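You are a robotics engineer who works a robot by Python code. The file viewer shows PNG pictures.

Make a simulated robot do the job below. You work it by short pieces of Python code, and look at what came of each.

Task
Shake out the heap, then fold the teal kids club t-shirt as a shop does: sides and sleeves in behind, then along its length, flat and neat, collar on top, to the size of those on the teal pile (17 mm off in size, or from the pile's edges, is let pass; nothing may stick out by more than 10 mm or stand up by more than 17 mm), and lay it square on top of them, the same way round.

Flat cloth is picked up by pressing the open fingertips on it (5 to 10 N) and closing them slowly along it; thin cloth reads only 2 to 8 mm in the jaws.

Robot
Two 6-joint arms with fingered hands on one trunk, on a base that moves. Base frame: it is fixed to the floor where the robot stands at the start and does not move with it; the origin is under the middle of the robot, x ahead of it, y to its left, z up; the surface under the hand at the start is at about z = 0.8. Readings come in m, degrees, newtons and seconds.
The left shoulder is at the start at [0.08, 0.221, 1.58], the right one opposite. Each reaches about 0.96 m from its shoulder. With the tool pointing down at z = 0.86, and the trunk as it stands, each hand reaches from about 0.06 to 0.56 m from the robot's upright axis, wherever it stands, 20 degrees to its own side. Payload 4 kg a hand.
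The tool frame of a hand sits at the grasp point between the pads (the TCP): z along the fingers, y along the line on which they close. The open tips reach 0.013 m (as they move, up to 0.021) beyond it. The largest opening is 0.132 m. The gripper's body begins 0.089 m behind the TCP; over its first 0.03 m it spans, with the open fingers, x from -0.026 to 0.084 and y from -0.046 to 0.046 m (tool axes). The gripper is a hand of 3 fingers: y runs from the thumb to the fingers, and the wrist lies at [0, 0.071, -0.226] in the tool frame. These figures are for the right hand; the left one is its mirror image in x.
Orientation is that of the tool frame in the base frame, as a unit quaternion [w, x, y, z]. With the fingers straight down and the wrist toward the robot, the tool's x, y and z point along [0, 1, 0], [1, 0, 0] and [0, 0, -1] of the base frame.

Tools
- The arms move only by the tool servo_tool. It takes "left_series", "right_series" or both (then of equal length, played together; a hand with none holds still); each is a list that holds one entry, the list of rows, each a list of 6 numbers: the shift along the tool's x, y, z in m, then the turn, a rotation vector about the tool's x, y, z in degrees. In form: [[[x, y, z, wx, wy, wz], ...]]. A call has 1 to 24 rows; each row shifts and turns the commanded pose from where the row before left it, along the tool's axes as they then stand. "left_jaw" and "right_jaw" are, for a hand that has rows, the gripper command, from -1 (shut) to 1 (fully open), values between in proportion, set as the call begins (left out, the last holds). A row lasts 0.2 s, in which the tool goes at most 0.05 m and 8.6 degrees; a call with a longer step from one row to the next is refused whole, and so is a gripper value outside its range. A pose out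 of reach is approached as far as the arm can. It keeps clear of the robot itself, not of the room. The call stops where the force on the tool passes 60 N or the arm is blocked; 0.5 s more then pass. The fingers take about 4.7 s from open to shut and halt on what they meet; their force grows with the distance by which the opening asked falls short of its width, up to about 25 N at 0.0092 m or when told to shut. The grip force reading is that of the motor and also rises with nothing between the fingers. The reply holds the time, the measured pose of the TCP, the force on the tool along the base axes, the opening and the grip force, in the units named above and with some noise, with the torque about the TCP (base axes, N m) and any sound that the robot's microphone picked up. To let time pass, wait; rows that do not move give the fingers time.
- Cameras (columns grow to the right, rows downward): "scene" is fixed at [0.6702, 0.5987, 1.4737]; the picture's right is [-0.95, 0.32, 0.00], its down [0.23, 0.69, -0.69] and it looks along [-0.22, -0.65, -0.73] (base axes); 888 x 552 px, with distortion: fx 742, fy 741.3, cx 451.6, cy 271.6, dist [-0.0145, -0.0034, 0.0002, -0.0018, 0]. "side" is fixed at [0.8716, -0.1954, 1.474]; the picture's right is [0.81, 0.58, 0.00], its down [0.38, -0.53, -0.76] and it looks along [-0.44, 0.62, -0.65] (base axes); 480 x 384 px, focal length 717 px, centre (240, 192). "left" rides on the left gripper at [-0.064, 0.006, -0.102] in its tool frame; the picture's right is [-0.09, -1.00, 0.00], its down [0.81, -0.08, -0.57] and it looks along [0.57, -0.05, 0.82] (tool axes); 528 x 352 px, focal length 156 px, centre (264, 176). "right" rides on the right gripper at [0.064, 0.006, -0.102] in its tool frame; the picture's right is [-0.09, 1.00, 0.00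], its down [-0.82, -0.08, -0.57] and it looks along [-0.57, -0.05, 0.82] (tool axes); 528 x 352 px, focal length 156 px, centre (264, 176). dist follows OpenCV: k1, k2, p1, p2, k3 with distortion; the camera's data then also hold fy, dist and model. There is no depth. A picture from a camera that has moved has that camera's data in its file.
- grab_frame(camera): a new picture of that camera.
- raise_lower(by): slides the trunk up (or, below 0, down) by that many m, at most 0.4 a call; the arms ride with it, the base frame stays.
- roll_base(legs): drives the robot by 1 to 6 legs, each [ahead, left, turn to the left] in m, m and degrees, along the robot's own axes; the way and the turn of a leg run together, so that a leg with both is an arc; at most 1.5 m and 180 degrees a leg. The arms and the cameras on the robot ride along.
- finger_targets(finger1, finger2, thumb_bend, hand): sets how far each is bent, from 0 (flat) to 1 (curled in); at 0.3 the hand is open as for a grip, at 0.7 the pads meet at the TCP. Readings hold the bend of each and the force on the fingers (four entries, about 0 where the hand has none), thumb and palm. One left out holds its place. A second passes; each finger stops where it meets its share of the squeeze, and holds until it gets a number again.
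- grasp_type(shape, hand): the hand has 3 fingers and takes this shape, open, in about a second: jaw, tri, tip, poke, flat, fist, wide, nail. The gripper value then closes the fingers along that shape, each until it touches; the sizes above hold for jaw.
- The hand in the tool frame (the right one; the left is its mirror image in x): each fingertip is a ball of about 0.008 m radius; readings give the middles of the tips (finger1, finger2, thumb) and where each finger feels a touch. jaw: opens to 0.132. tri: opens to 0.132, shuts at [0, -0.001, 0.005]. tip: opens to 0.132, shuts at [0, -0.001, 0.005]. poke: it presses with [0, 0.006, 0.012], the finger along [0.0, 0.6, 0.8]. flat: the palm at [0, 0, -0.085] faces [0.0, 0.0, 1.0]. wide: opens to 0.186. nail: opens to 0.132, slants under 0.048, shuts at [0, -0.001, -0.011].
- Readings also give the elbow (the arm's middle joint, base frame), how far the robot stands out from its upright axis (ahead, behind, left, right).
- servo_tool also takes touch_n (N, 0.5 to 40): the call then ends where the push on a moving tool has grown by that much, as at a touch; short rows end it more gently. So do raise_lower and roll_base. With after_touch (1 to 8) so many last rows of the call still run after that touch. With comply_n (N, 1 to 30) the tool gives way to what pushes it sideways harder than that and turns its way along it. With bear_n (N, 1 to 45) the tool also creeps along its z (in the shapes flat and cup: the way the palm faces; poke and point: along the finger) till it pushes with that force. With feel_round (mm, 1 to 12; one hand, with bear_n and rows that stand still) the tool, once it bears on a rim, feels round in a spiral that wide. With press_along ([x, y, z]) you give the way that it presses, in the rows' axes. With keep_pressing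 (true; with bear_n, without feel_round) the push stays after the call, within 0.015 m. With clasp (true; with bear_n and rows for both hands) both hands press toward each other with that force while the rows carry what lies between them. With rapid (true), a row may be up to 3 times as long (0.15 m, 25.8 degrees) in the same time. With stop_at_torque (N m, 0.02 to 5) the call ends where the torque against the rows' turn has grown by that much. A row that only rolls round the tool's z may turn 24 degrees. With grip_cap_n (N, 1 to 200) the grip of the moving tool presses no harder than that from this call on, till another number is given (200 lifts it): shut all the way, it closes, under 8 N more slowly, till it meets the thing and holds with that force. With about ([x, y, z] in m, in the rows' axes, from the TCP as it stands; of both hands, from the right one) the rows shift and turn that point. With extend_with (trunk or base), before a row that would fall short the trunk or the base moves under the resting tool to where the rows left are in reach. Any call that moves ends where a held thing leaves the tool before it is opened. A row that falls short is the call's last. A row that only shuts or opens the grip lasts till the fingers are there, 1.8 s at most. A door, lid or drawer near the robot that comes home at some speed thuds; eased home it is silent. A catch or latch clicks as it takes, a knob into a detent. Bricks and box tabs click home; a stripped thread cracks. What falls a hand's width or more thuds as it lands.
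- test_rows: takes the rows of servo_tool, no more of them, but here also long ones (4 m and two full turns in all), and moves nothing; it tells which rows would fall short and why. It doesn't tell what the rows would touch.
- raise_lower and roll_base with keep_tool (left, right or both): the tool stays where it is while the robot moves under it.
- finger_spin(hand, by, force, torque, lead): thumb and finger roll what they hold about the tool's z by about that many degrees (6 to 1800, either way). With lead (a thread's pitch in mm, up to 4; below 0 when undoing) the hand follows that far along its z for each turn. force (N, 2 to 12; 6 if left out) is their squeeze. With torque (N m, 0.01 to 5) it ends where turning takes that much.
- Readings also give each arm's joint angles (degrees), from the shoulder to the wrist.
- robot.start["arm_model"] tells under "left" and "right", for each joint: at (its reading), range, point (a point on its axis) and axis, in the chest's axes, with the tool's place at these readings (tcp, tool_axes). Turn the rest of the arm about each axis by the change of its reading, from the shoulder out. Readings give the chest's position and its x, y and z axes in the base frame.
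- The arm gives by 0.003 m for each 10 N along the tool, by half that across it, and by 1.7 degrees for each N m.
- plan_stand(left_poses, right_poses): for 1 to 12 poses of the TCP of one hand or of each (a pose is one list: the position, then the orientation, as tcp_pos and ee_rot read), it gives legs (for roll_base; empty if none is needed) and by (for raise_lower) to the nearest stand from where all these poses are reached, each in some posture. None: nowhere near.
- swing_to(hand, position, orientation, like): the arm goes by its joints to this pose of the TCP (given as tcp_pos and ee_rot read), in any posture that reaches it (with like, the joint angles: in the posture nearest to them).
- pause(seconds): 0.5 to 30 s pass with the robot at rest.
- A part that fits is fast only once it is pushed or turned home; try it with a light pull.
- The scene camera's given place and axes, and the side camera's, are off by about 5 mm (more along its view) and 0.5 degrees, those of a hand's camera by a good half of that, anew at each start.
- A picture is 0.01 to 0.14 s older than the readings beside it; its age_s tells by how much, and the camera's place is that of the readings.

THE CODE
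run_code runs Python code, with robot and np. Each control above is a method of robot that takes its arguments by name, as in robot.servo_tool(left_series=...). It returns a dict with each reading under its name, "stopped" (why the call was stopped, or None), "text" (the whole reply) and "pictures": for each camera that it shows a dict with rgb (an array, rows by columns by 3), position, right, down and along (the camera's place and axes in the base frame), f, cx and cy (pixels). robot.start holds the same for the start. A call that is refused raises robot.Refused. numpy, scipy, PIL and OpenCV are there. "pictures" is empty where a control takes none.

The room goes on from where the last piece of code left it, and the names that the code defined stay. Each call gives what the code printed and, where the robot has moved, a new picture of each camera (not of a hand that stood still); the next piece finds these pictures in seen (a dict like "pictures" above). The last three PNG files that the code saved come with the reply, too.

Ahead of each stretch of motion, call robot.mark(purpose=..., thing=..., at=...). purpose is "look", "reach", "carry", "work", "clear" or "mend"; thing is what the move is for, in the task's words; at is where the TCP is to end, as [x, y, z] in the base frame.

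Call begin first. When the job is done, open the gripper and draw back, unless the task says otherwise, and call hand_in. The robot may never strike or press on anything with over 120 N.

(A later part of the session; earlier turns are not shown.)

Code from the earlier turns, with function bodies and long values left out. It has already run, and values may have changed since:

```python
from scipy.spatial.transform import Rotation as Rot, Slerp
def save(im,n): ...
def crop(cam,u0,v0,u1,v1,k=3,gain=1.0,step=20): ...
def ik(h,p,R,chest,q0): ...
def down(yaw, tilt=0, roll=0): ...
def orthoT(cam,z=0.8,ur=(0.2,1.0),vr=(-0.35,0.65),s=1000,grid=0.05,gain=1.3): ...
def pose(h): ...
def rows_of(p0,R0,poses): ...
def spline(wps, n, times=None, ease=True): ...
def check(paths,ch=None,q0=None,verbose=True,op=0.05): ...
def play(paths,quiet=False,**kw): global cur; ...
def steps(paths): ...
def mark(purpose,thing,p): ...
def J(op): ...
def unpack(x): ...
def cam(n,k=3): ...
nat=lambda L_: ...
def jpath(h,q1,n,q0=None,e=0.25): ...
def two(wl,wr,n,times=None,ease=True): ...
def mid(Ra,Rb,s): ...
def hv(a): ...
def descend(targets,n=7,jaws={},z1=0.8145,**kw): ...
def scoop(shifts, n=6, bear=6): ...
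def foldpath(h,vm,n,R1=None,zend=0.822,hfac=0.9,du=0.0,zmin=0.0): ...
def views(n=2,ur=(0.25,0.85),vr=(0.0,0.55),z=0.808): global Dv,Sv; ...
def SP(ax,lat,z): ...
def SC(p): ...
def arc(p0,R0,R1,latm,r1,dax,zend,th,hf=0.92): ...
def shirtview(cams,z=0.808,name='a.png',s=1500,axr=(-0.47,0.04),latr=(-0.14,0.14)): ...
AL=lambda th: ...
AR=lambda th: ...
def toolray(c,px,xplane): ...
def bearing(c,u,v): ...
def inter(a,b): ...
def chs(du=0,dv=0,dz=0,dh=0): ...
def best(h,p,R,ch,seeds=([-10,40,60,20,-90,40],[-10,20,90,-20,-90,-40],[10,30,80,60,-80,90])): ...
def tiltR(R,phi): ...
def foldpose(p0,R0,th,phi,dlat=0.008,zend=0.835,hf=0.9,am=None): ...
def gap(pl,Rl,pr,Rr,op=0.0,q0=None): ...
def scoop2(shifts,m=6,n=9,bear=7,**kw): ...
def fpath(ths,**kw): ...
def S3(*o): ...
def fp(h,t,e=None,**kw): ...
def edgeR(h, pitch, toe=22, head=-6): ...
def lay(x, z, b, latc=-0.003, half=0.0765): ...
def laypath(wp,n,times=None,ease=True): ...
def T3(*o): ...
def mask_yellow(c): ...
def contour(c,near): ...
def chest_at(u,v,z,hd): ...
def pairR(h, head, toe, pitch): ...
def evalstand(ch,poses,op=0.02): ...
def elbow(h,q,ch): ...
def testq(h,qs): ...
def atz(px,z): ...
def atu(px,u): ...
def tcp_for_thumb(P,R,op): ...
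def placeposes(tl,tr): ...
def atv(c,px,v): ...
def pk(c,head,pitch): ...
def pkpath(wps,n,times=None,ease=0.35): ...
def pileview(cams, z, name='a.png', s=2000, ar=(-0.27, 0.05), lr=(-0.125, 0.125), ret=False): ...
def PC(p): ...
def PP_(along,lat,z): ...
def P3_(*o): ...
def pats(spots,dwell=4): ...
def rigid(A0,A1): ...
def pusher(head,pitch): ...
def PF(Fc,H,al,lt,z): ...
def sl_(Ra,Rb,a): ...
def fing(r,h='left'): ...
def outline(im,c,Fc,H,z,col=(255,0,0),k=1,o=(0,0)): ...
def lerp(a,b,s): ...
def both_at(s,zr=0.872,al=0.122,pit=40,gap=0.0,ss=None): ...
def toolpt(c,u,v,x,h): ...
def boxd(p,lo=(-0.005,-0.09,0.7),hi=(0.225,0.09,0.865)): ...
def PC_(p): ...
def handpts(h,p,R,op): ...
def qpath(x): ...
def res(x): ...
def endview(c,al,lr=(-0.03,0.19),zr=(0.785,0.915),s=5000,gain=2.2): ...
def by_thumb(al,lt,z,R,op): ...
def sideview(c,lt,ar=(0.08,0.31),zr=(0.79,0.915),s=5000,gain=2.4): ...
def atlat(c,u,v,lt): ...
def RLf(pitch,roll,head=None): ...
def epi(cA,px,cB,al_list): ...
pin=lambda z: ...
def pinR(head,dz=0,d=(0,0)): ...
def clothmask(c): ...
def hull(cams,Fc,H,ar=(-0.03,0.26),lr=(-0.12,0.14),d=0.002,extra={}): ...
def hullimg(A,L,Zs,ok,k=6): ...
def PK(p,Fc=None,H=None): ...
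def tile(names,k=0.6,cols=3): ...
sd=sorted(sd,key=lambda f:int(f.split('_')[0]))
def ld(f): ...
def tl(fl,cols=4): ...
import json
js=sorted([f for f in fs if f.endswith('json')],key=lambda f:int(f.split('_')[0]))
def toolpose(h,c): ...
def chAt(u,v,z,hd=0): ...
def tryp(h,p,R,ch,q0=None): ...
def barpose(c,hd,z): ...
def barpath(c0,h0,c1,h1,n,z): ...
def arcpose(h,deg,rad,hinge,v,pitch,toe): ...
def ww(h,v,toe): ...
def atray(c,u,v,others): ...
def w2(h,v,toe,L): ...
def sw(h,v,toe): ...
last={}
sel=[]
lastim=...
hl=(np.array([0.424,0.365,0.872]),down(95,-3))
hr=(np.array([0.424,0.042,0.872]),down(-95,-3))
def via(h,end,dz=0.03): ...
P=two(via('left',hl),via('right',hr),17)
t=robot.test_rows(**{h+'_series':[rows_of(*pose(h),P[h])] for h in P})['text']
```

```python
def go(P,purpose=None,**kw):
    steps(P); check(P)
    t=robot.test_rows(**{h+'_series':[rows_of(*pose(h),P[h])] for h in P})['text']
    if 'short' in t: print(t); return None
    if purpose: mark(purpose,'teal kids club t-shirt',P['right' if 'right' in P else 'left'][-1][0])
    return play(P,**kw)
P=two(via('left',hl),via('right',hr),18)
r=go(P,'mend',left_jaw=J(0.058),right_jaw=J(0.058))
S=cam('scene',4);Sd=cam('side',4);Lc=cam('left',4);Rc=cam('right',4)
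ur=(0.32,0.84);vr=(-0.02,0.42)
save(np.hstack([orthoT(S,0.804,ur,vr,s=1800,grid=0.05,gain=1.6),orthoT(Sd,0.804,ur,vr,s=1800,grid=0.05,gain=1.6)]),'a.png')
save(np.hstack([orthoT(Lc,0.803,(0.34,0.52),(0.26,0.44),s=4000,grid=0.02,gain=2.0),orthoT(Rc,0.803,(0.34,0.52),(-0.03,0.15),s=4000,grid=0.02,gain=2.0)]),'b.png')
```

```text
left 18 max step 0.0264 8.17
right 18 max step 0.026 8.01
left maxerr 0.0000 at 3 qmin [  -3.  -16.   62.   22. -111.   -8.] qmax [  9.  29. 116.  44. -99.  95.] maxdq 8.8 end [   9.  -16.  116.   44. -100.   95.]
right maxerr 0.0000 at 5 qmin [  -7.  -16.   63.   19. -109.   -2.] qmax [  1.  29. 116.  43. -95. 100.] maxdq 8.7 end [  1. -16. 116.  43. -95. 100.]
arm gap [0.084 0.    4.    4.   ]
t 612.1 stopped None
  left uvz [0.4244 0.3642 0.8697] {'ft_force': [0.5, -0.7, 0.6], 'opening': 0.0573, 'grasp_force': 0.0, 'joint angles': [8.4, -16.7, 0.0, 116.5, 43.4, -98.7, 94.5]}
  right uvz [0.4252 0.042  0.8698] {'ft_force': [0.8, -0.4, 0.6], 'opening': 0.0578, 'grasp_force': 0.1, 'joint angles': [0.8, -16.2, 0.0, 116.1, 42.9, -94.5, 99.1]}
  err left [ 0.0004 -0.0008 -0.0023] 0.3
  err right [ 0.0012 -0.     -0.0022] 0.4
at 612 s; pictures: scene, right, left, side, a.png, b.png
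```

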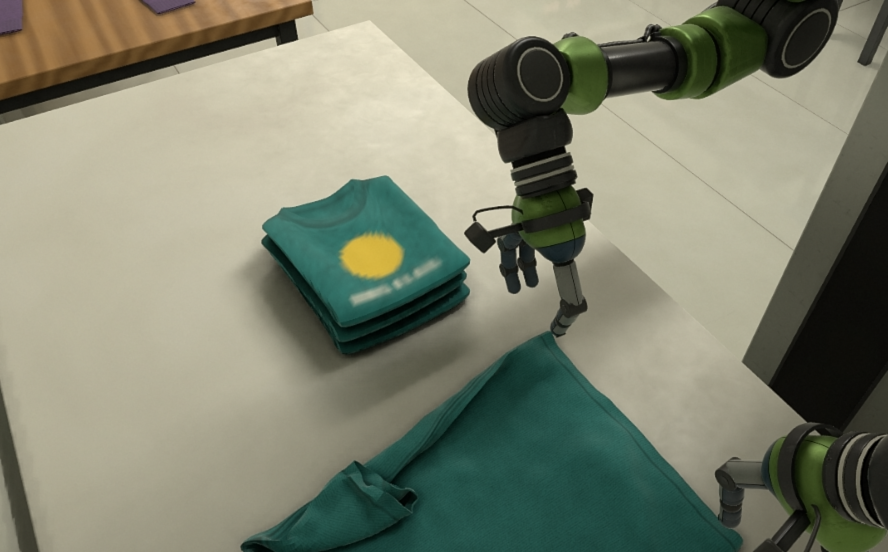

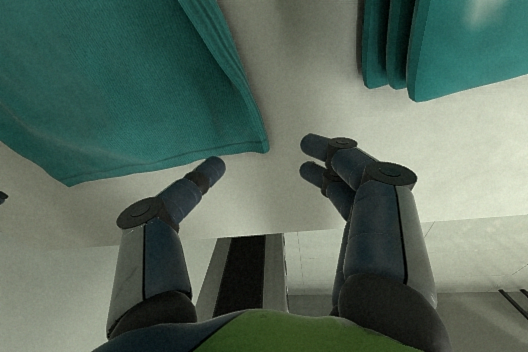

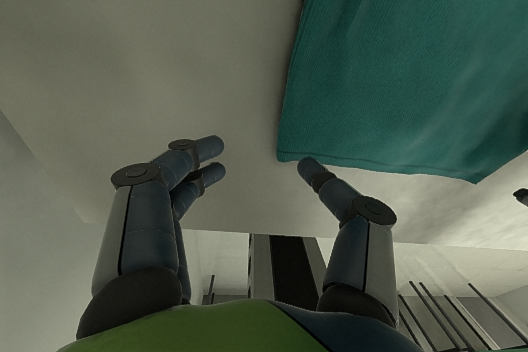

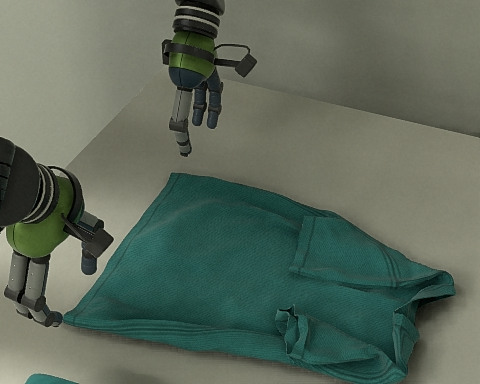

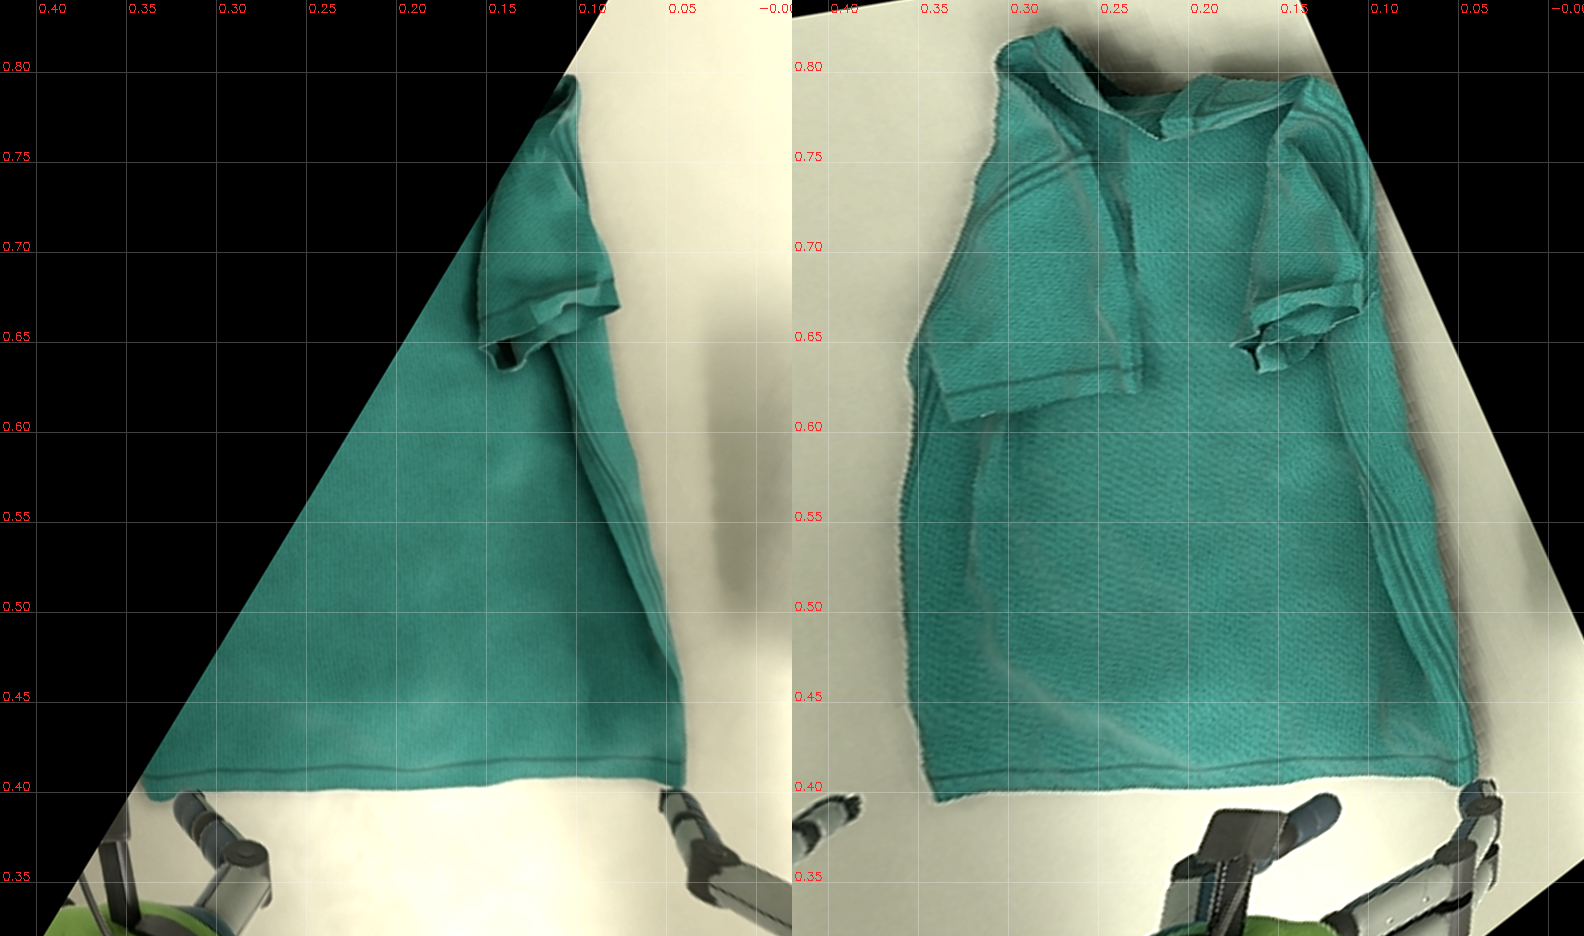

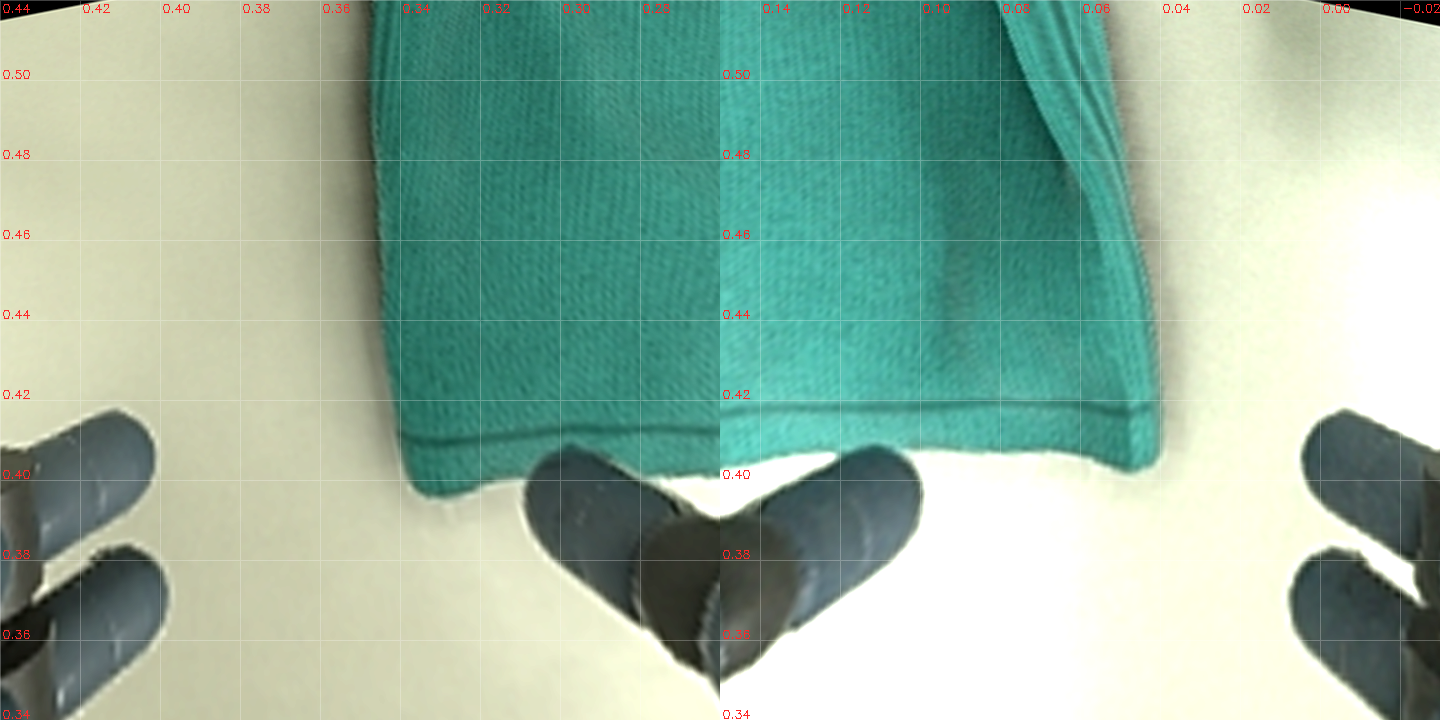

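```python
mark('mend','teal kids club t-shirt',(0.424,0.052,0.815))
r=descend({'left':((0.418,0.337),down(95,-3)),'right':((0.425,0.043),down(-95,-3))},n=5)
r=scoop2({'left':(0.001,-0.011,0),'right':(0.001,0.011,0)},grip_cap_n=200)
Lc=cam('left',2);Rc=cam('right',2)
save(np.hstack([crop(Lc,160,40,400,260,3,1.8),crop(Rc,130,40,370,260,3,1.8)]),'a.png')
```

```text
left 7 max step 0.0172 0.1
right 7 max step 0.0172 0.13
left maxerr 0.0000 at 5 qmin [  3. -17. 107.  43. -97.  92.] qmax [  6. -17. 115.  43. -88.  96.] maxdq 3.0 end [  3. -17. 107.  43. -88.  92.]
right maxerr 0.0000 at 5 qmin [  0. -16. 106.  43. -94.  93.] qmax [  0. -15. 115.  43. -88.  99.] maxdq 3.0 end [  0. -15. 106.  43. -88.  93.]
arm gap [0.2 4.  6.  6. ]
t 613.8 stopped None
  left uvz [0.418  0.3373 0.8161] {'ft_force': [1.3, -0.6, 3.1], 'opening': 0.0573, 'grasp_force': 0.0, 'joint angles': [3.0, -17.6, 0.0, 108.1, 43.0, -88.5, 92.3]}
  right uvz [0.4249 0.0428 0.8163] {'ft_force': [1.0, -0.6, 4.7], 'opening': 0.0578, 'grasp_force': 0.0, 'joint angles': [0.7, -15.8, 0.0, 106.7, 42.9, -88.2, 93.5]}
  err left [0.     0.0003 0.0016] 0.1
  err right [-0.0001 -0.0002  0.0018] 0.2
left [0.6, 2.1, 0.0, 0.1, 0.1, 0.0] [[-0.0125, 0.0374, 0.0136], [0.0114, 0.0364, 0.0147], None]
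right [0.7, 3.0, 0.0, 0.0, 0.0, 0.1] [[0.0134, 0.0382, 0.0136], [-0.0111, 0.038, 0.0144], None]
t 616.6 stopped None
  left uvz [0.4191 0.326  0.8147] {'ft_force': [1.1, -1.0, 6.8], 'opening': 0.0018, 'grasp_force': 0.1, 'joint angles': [0.7, -17.5, 0.0, 107.7, 43.3, -86.7, 93.7]}
  right uvz [0.4263 0.0548 0.8157] {'ft_force': [-0.1, 0.7, 7.4], 'opening': 0.0026, 'grasp_force': 0.0, 'joint angles': [-1.5, -15.6, 0.0, 106.4, 43.1, -86.6, 94.8]}
left [[-0.0125, 0.008, 0.0048], [0.0118, 0.0058, 0.0043], [0.0007, -0.0125, 0.0046]] [0.1, 0.1, 0.0, 0.0, 0.0, 0.0]
right [[0.0116, 0.0098, 0.0061], [-0.0124, 0.0127, 0.0063], [0.0, -0.0115, 0.0048]] [0.0, 0.0, 0.0, 0.0, 0.0, 0.0]
at 618 s; pictures: scene, right, left, side, a.png
```

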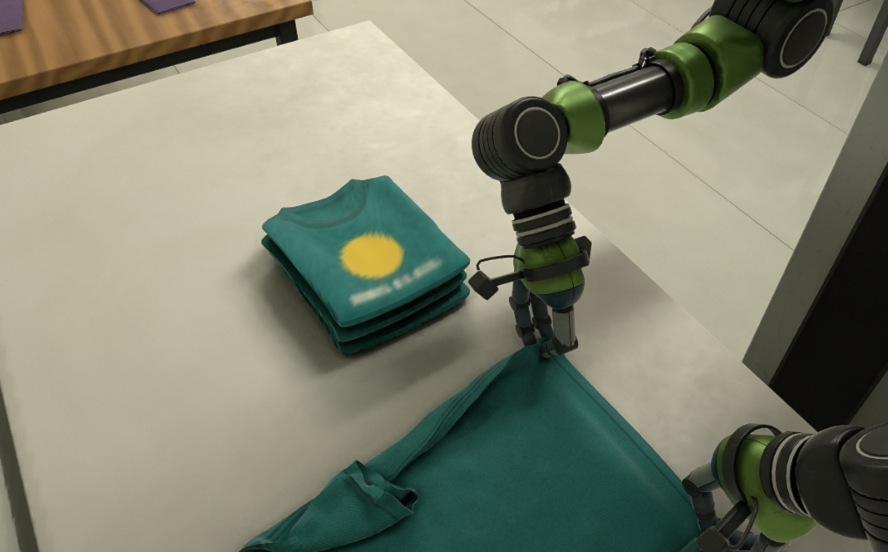

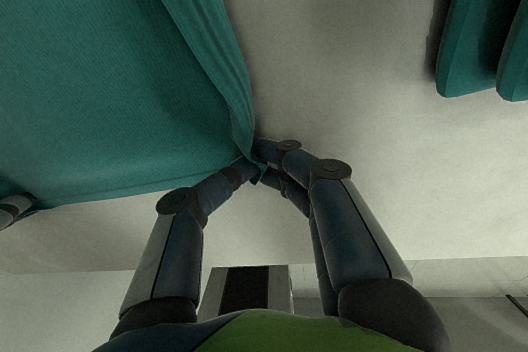

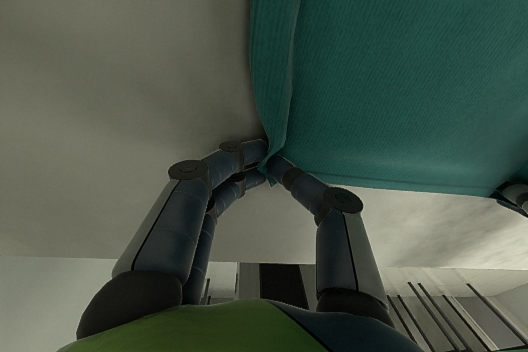

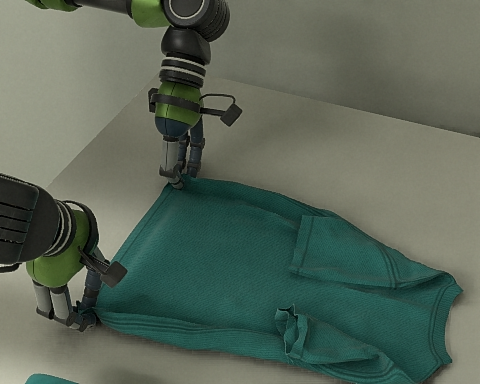

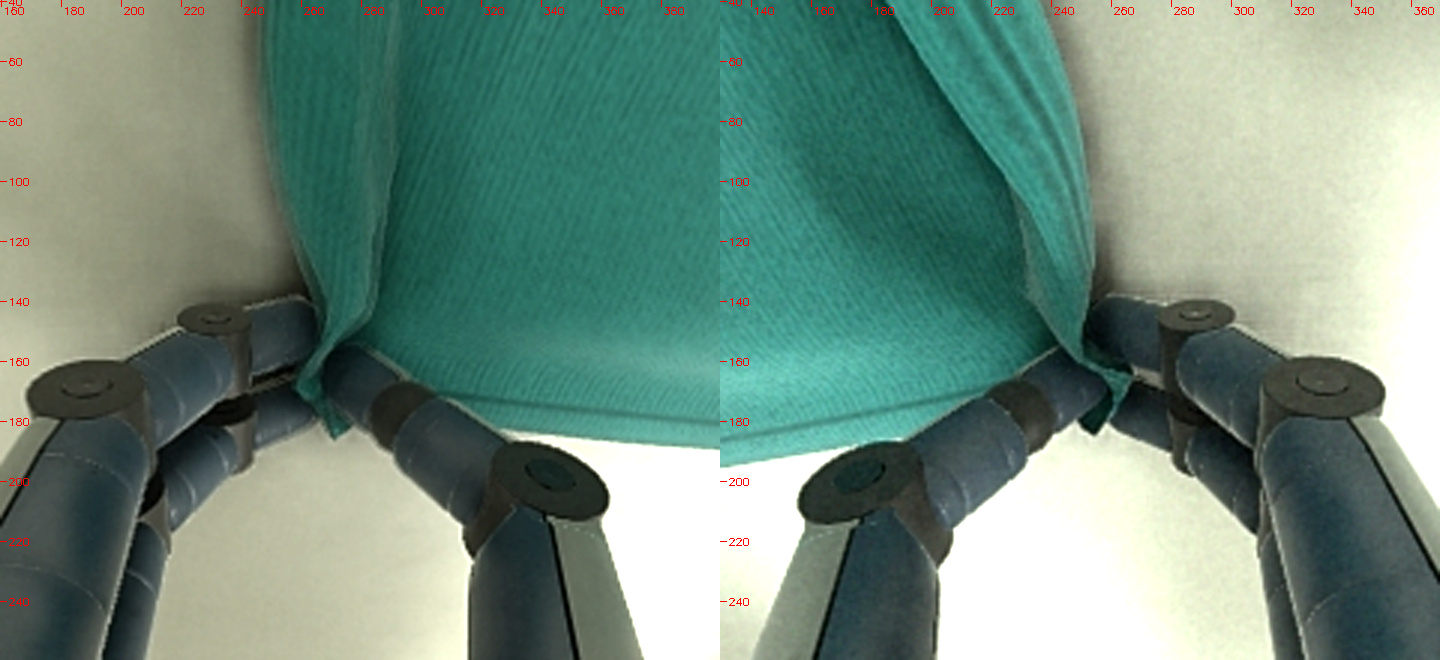

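```python
def pb_(h,end):
    p,R=pose(h); a=[(p+[0,0,0.002*k],R) for k in (1,2,3)]
    return a+spline([a[-1],(np.array([p[0]-0.02,p[1]+0.3*(end[1]-p[1]),0.826]),R),(np.array(end),R)],11,times=[0,1,4])
P={'left':pb_('left',(0.312,0.343,0.826)),'right':pb_('right',(0.316,0.064,0.826))}
r=go(P,'mend'); fing(r,'left'); fing(r,'right')
S=cam('scene',4);Sd=cam('side',4)
ur=(0.24,0.76);vr=(-0.02,0.42)
save(np.hstack([orthoT(S,0.804,ur,vr,s=1800,grid=0.05,gain=1.6),orthoT(Sd,0.804,ur,vr,s=1800,grid=0.05,gain=1.6)]),'a.png')
```

```text
left 14 max step 0.0136 0.0
right 14 max step 0.014 0.0
left maxerr 0.0000 at 2 qmin [  1. -33. 107.  43. -89.  86.] qmax [  7. -17. 119.  43. -87.  94.] maxdq 2.1 end [  7. -33. 119.  43. -88.  86.]
right maxerr 0.0000 at 2 qmin [ -5. -32. 106.  43. -87.  95.] qmax [ -2. -15. 119.  43. -81.  96.] maxdq 2.2 end [ -5. -32. 119.  43. -81.  95.]
arm gap [0.178 0.    6.    6.   ]
t 621.3 stopped None
  left uvz [0.3115 0.343  0.8233] {'ft_force': [1.1, -1.6, 0.3], 'opening': 0.0, 'grasp_force': 25.3, 'joint angles': [6.7, -34.1, 0.0, 119.6, 43.2, -87.4, 86.2]}
  right uvz [0.3148 0.0631 0.8236] {'ft_force': [0.4, 1.8, 1.0], 'opening': 0.0, 'grasp_force': 25.1, 'joint angles': [-5.2, -32.8, 0.0, 119.0, 43.1, -80.8, 94.5]}
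  err left [-0.0005  0.     -0.0027] 0.2
  err right [-0.0012 -0.0009 -0.0024] 0.3
621.3 [0.72, 0.72, 0.68] [[-0.0112, 0.0035, 0.0048], [0.0109, 0.0027, 0.0046], [0.0002, -0.0113, 0.0026]] [0.0, 0.0, 0.0, 0.0, 0.0, 0.0] 0.0 None
621.3 [0.72, 0.72, 0.68] [[0.0116, 0.0021, 0.0052], [-0.0118, 0.0017, 0.0042], [0.0, -0.0094, 0.0043]] [0.0, 0.0, 0.0, 0.1, 0.1, 0.0] 0.0 None
at 624 s; pictures: scene, right, left, side, a.png
```

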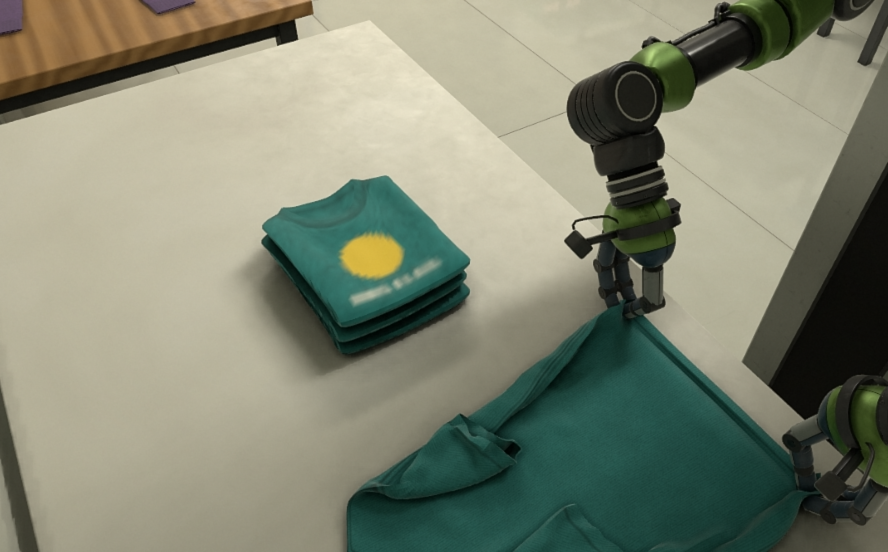

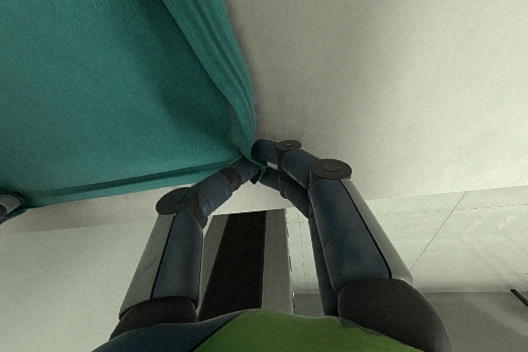

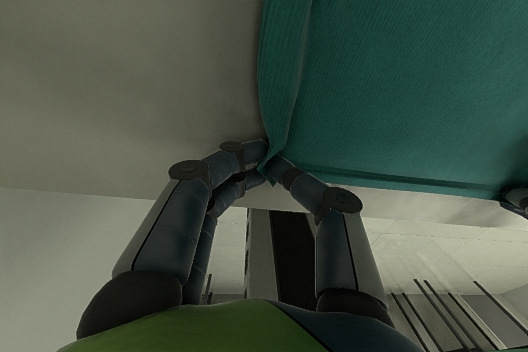

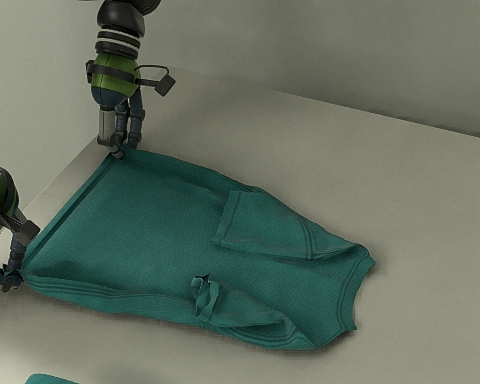

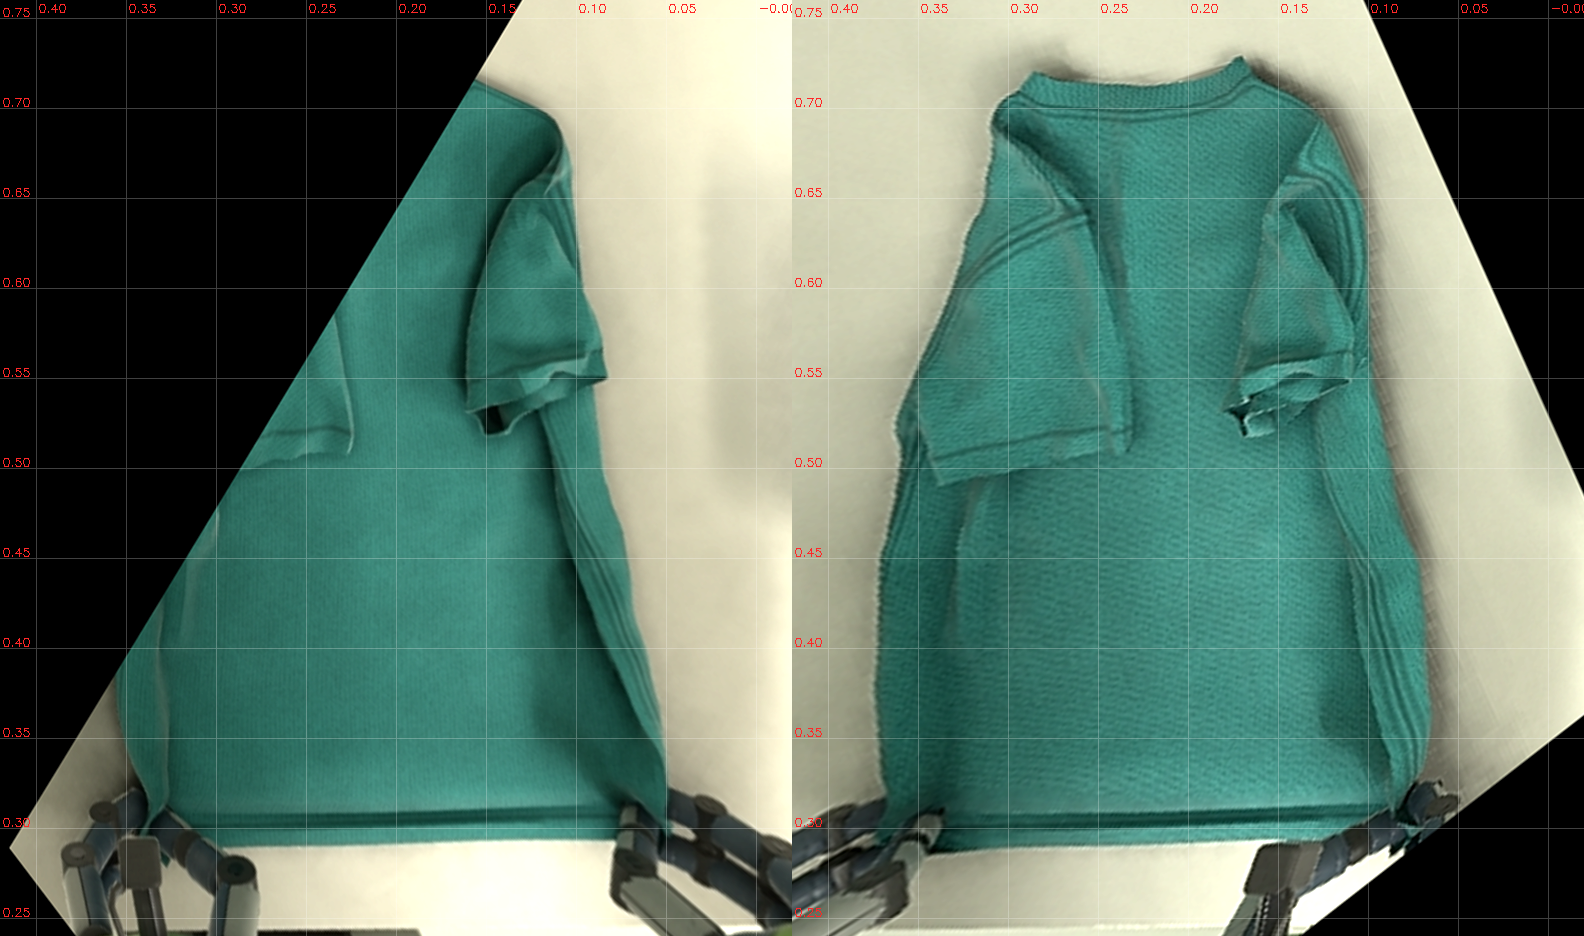

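```python
def foldarc(h,vend,zap,tilt,head,uend):
    p,R=pose(h); dv=vend-p[1]
    return spline([(p,R),(np.array([p[0],p[1]+0.18*dv,0.845]),down(head,-3)),(np.array([uend,p[1]+0.52*dv,zap]),down(head,tilt*0.5)),(np.array([uend,p[1]+0.87*dv,0.845]),down(head,tilt*0.9)),(np.array([uend,vend,0.823]),down(head,tilt))],12,times=[0,1,2,3,4])
P={'left':foldarc('left',0.242,0.858,-14,95,0.312),'right':foldarc('right',0.156,0.856,-14,-95,0.316)}
check(P,op=0.0)
r=go(P,'work')
S=cam('scene',4);Sd=cam('side',4)
save(np.hstack([orthoT(S,0.806,ur,vr,s=1800,grid=0.05,gain=1.6),orthoT(Sd,0.806,ur,vr,s=1800,grid=0.05,gain=1.6)]),'a.png')
```

```text
left maxerr 0.0000 at 5 qmin [-15. -34. 115.  43. -88.  88.] qmax [  6. -32. 124.  54. -70.  99.] maxdq 3.4 end [-15. -32. 115.  54. -70.  96.]
right maxerr 0.0000 at 7 qmin [-22. -32. 114.  42. -81.  96.] qmax [ -6. -30. 123.  53. -65. 105.] maxdq 3.0 end [-22. -30. 114.  53. -65. 101.]
arm gap [ 0.028 11.     6.     6.   ]
left 12 max step 0.0178 2.49
right 12 max step 0.0163 2.49
left maxerr 0.0000 at 5 qmin [-15. -34. 115.  43. -88.  88.] qmax [  6. -32. 124.  54. -70.  99.] maxdq 3.4 end [-15. -32. 115.  54. -70.  96.]
right maxerr 0.0000 at 7 qmin [-22. -32. 114.  42. -81.  96.] qmax [ -6. -30. 123.  53. -65. 105.] maxdq 3.0 end [-22. -30. 114.  53. -65. 101.]
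arm gap [-0.001 11.     6.     6.   ]
t 627.6 stopped None
  left uvz [0.312  0.2421 0.8228] {'ft_force': [0.5, -0.3, 1.3], 'opening': 0.0, 'grasp_force': 24.8, 'joint angles': [-15.2, -33.0, 0.0, 115.7, 54.0, -68.9, 96.5]}
  right uvz [0.3168 0.1558 0.8233] {'ft_force': [0.8, -0.1, 1.3], 'opening': 0.0, 'grasp_force': 24.7, 'joint angles': [-22.6, -30.6, 0.0, 114.6, 52.6, -64.7, 101.5]}
  err left [ 0.      0.0001 -0.0002] 0.1
  err right [ 0.0008 -0.0002  0.0003] 0.2
at 628 s; pictures: scene, right, left, side, a.png
```

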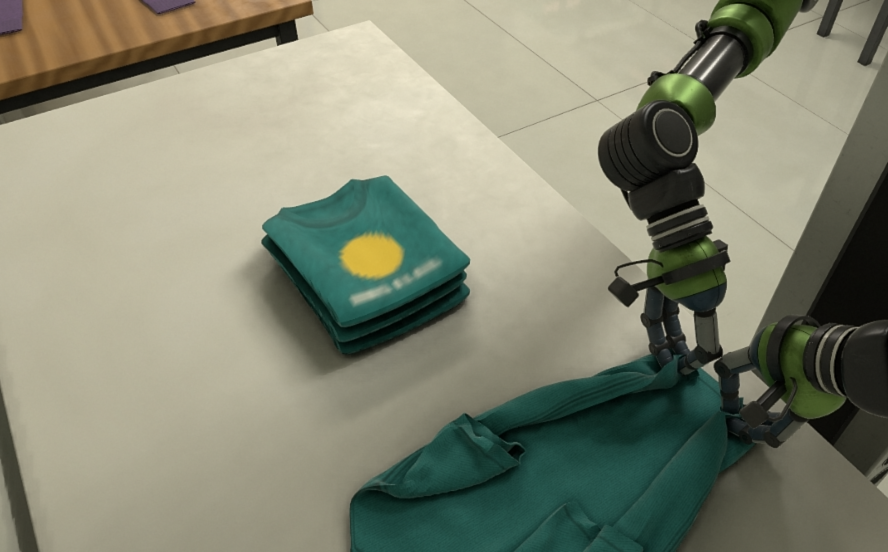

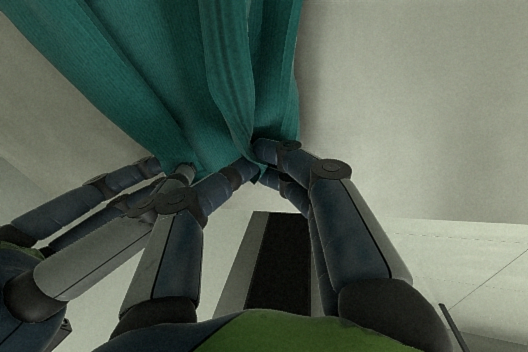

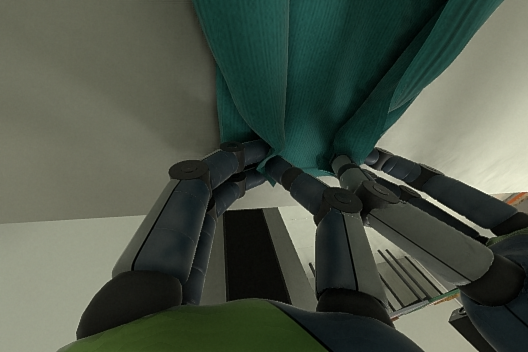

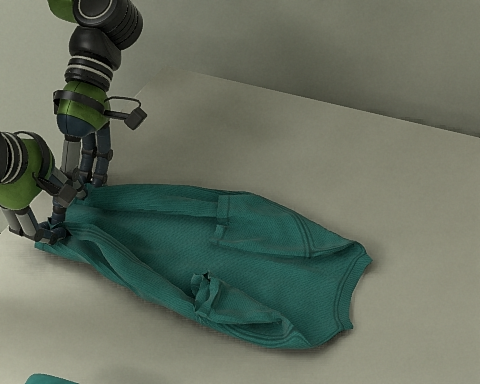

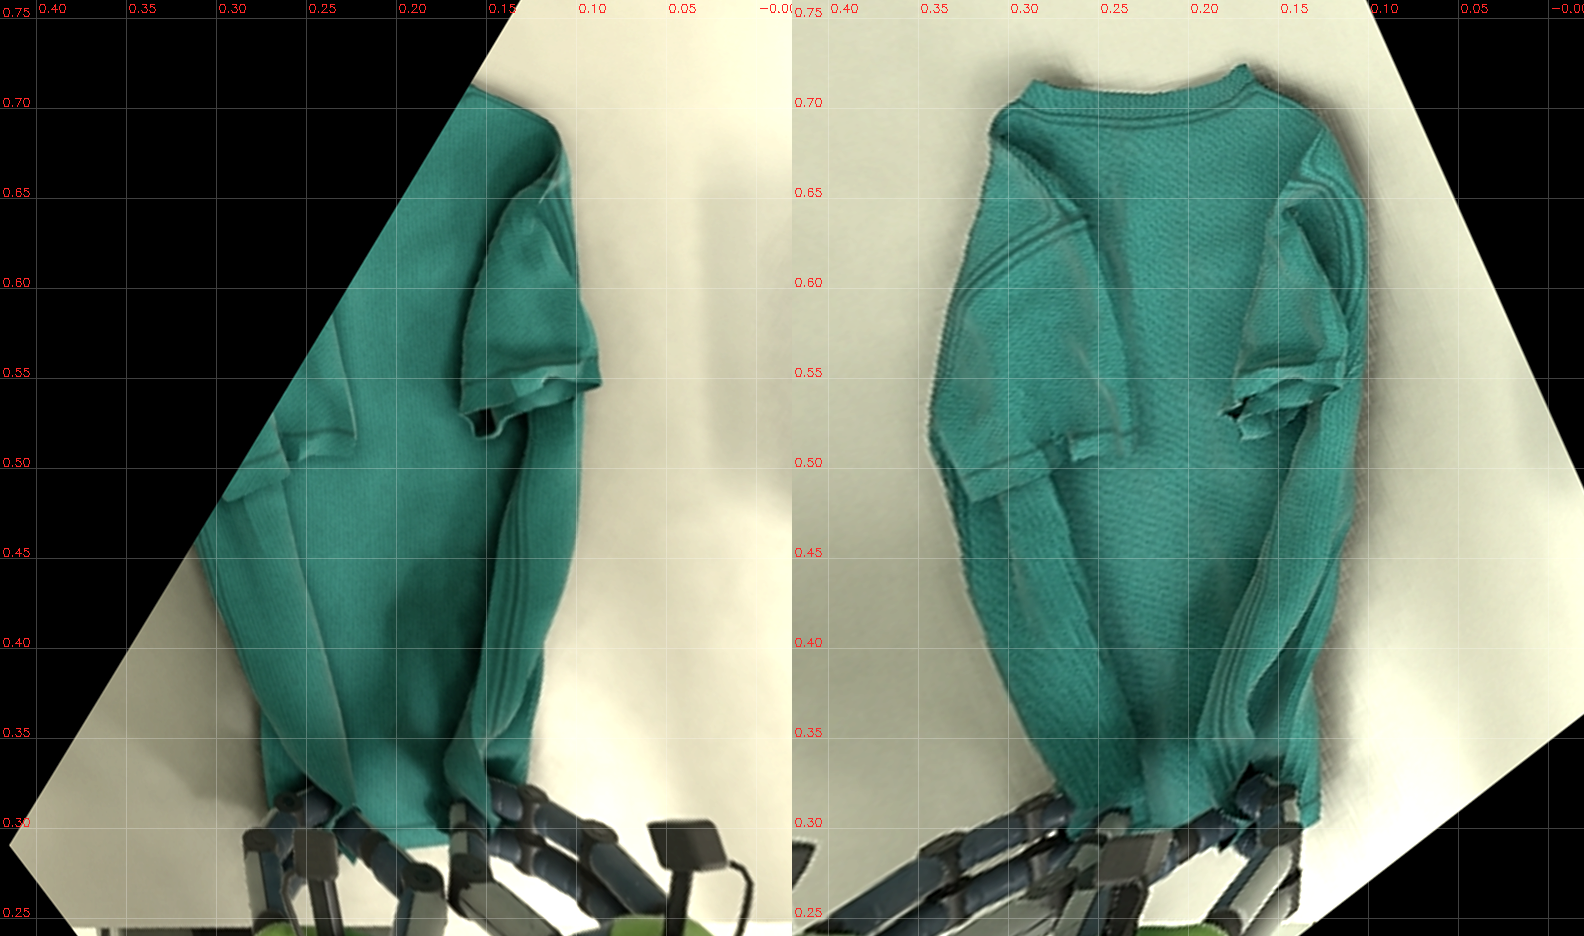

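```python
Lc=cam('left',4);Rc=cam('right',4)
save(np.hstack([crop(Lc,180,40,440,240,3,2.2),crop(Rc,80,40,340,240,3,2.2)]),'a.png')
save(crop(S,580,310,820,520,5,1.8),'b.png'); save(crop(Sd,20,150,220,320,6,1.8),'c.png')
```

```text
at 628 s; pictures: a.png, b.png, c.png
```

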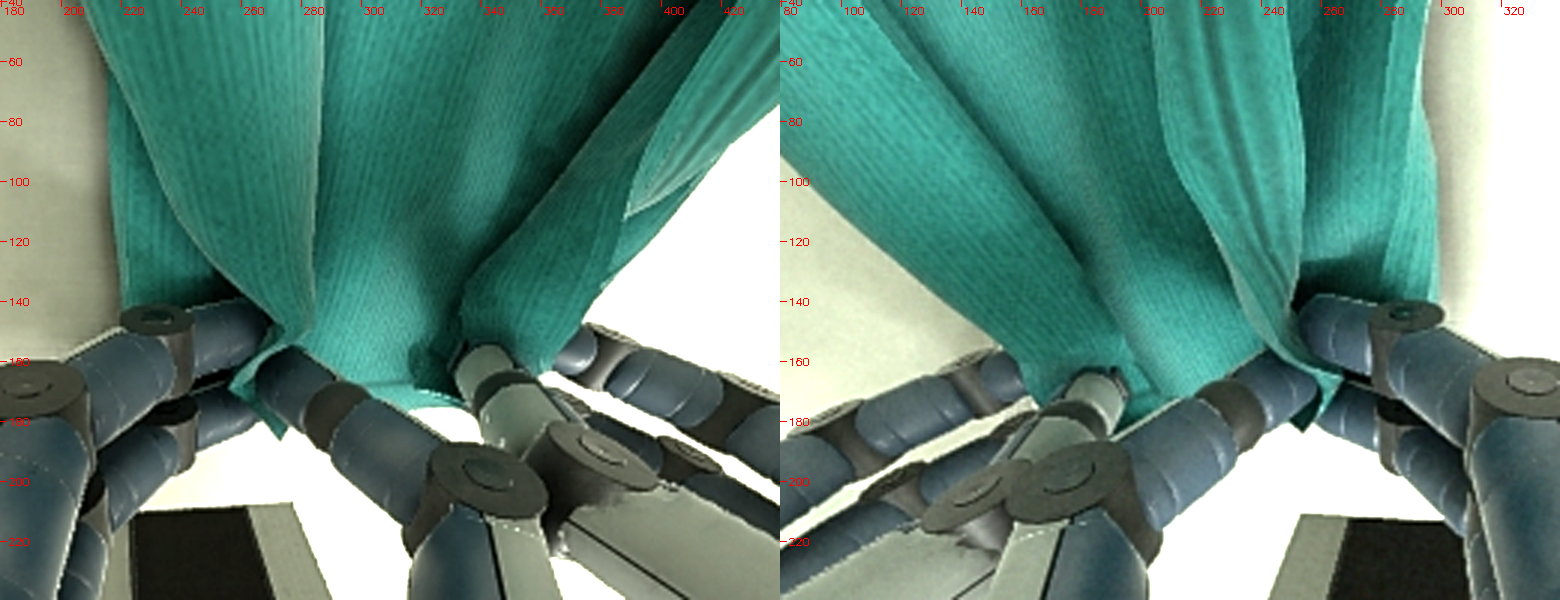

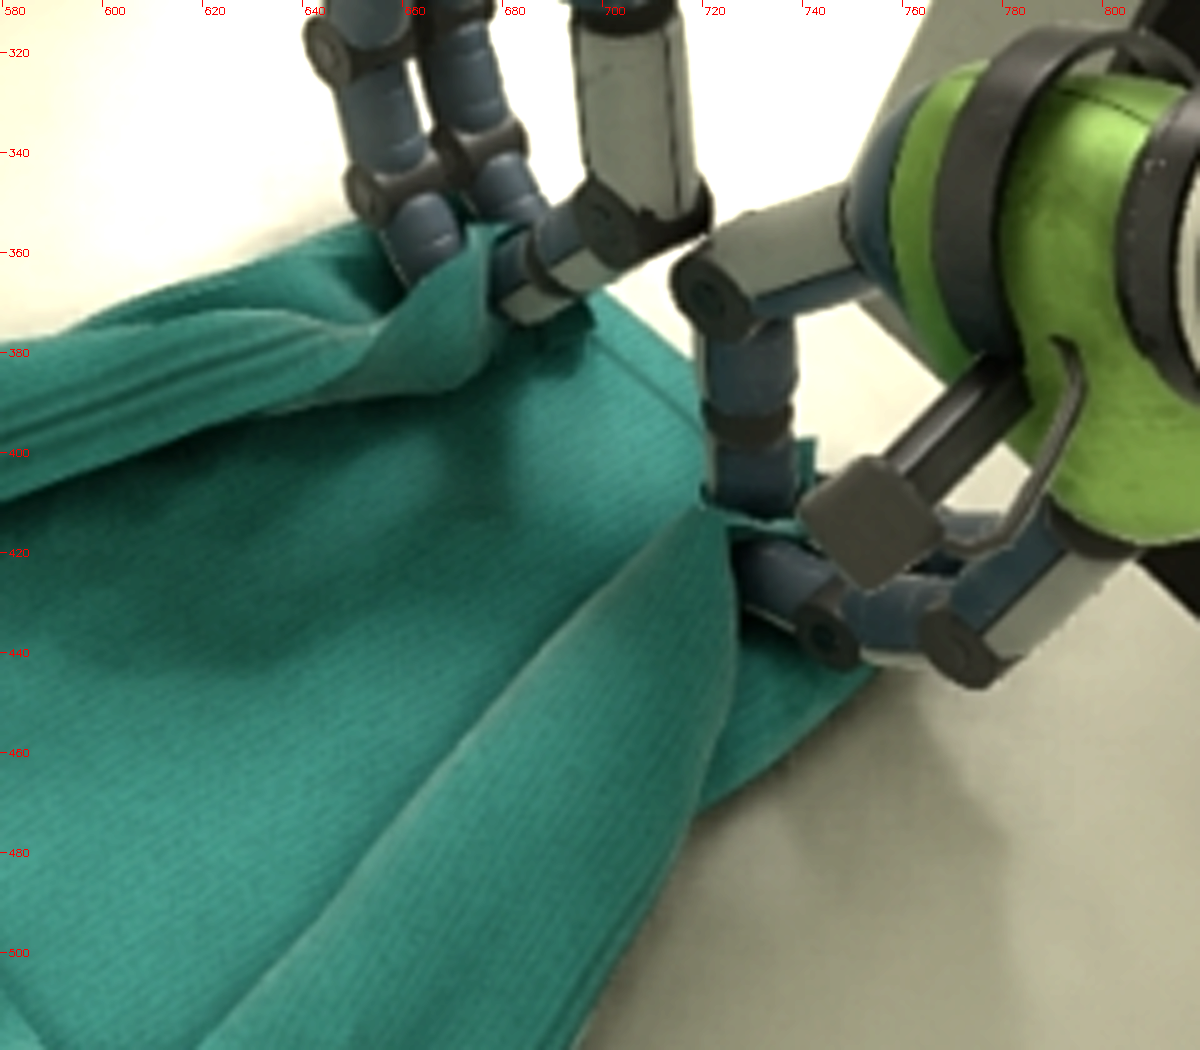

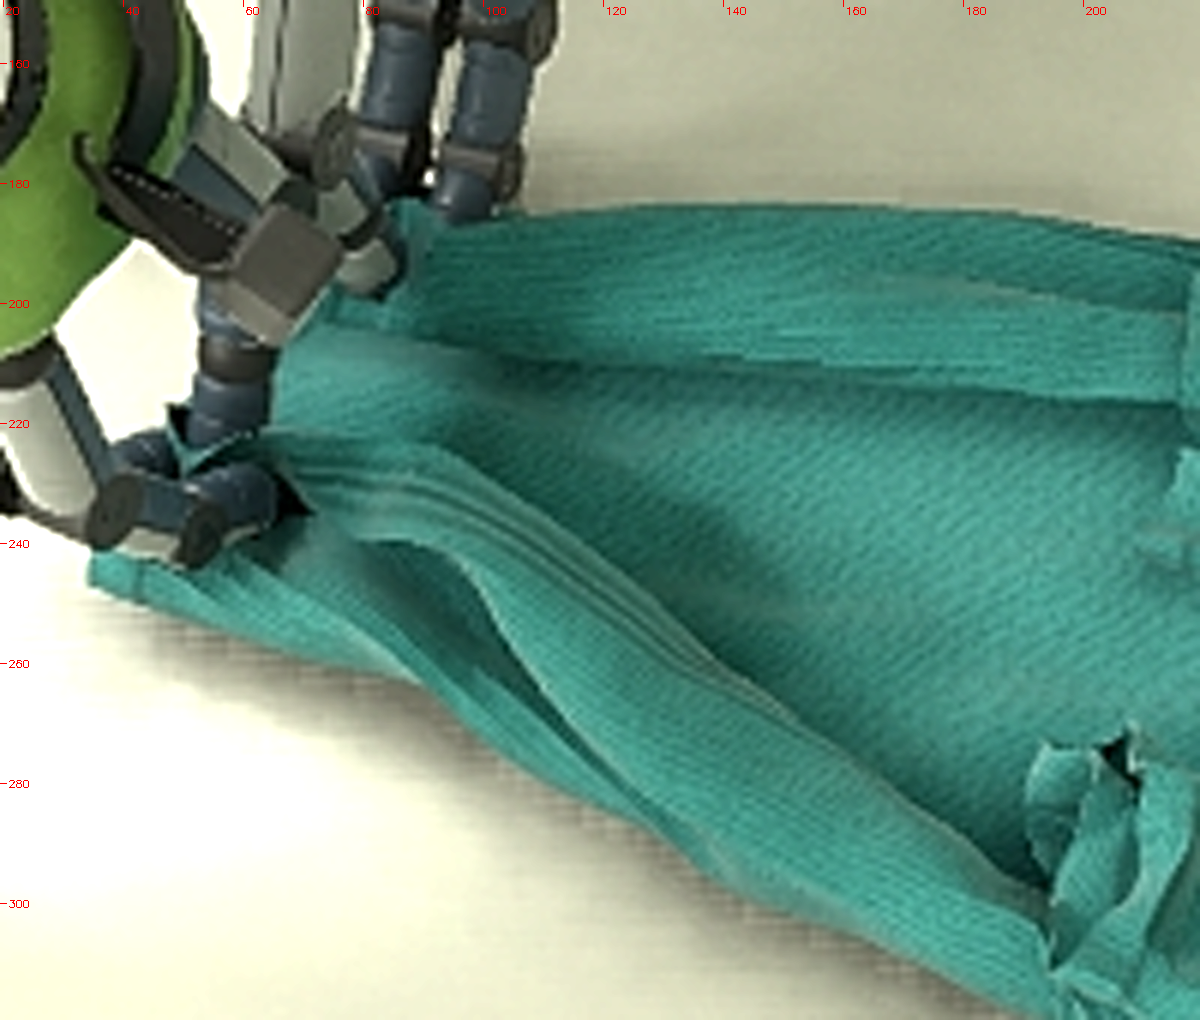

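```python
def refold(h,s,head,u):
    c=0.203; W=lambda d,z,t:(np.array([u,c+s*d,z]),down(head,t))
    return spline([pose(h),W(0.07,0.848,-10),W(0.115,0.843,-4),W(0.131,0.832,0),W(0.112,0.846,3),W(0.088,0.848,6),W(0.069,0.838,8),W(0.064,0.825,8)],18,times=[0,1,2.1,3,4,4.8,5.6,6.3],ease=False)
P={'left':refold('left',1,95,0.311),'right':refold('right',-1,-95,0.315)}
check(P,op=0.0)
r=go(P,'mend')
S=cam('scene',4);Sd=cam('side',4);Lc=cam('left',4);Rc=cam('right',4)
save(np.hstack([orthoT(S,0.806,ur,vr,s=1800,grid=0.05,gain=1.6),orthoT(Sd,0.806,ur,vr,s=1800,grid=0.05,gain=1.6)]),'a.png')
save(np.hstack([crop(Lc,180,40,440,240,3,2.2),crop(Rc,80,40,340,240,3,2.2)]),'b.png')
```

```text
left maxerr 0.0000 at 12 qmin [-31. -34. 118.  27. -85.  93.] qmax [  0. -29. 124.  52. -72. 123.] maxdq 5.1 end [-31. -29. 119.  27. -72. 122.]
right maxerr 0.0000 at 12 qmin [-38. -32. 117.  25. -79. 101.] qmax [-11. -25. 123.  50. -67. 129.] maxdq 4.6 end [-38. -25. 117.  25. -71. 129.]
arm gap [ 0. 17.  6.  6.]
left 18 max step 0.0162 1.91
right 18 max step 0.0166 1.91
left maxerr 0.0000 at 12 qmin [-31. -34. 118.  27. -85.  93.] qmax [  0. -29. 124.  52. -72. 123.] maxdq 5.1 end [-31. -29. 119.  27. -72. 122.]
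right maxerr 0.0000 at 12 qmin [-38. -32. 117.  25. -79. 101.] qmax [-11. -25. 123.  50. -67. 129.] maxdq 4.6 end [-38. -25. 117.  25. -71. 129.]
arm gap [ 0. 17.  6.  6.]
t 631.8 stopped None
  left uvz [0.3108 0.2664 0.8251] {'ft_force': [0.2, -0.4, 1.5], 'opening': 0.0, 'grasp_force': 24.6, 'joint angles': [-32.1, -29.4, 0.0, 119.4, 26.4, -71.0, 123.0]}
  right uvz [0.3159 0.1397 0.8243] {'ft_force': [0.6, 0.0, 1.3], 'opening': 0.0, 'grasp_force': 25.1, 'joint angles': [-38.3, -25.3, 0.0, 116.9, 24.8, -70.1, 128.7]}
  err left [-0.0002 -0.0006  0.0001] 0.3
  err right [ 0.0009  0.0007 -0.0007] 0.5
at 632 s; pictures: scene, right, left, side, a.png, b.png
```

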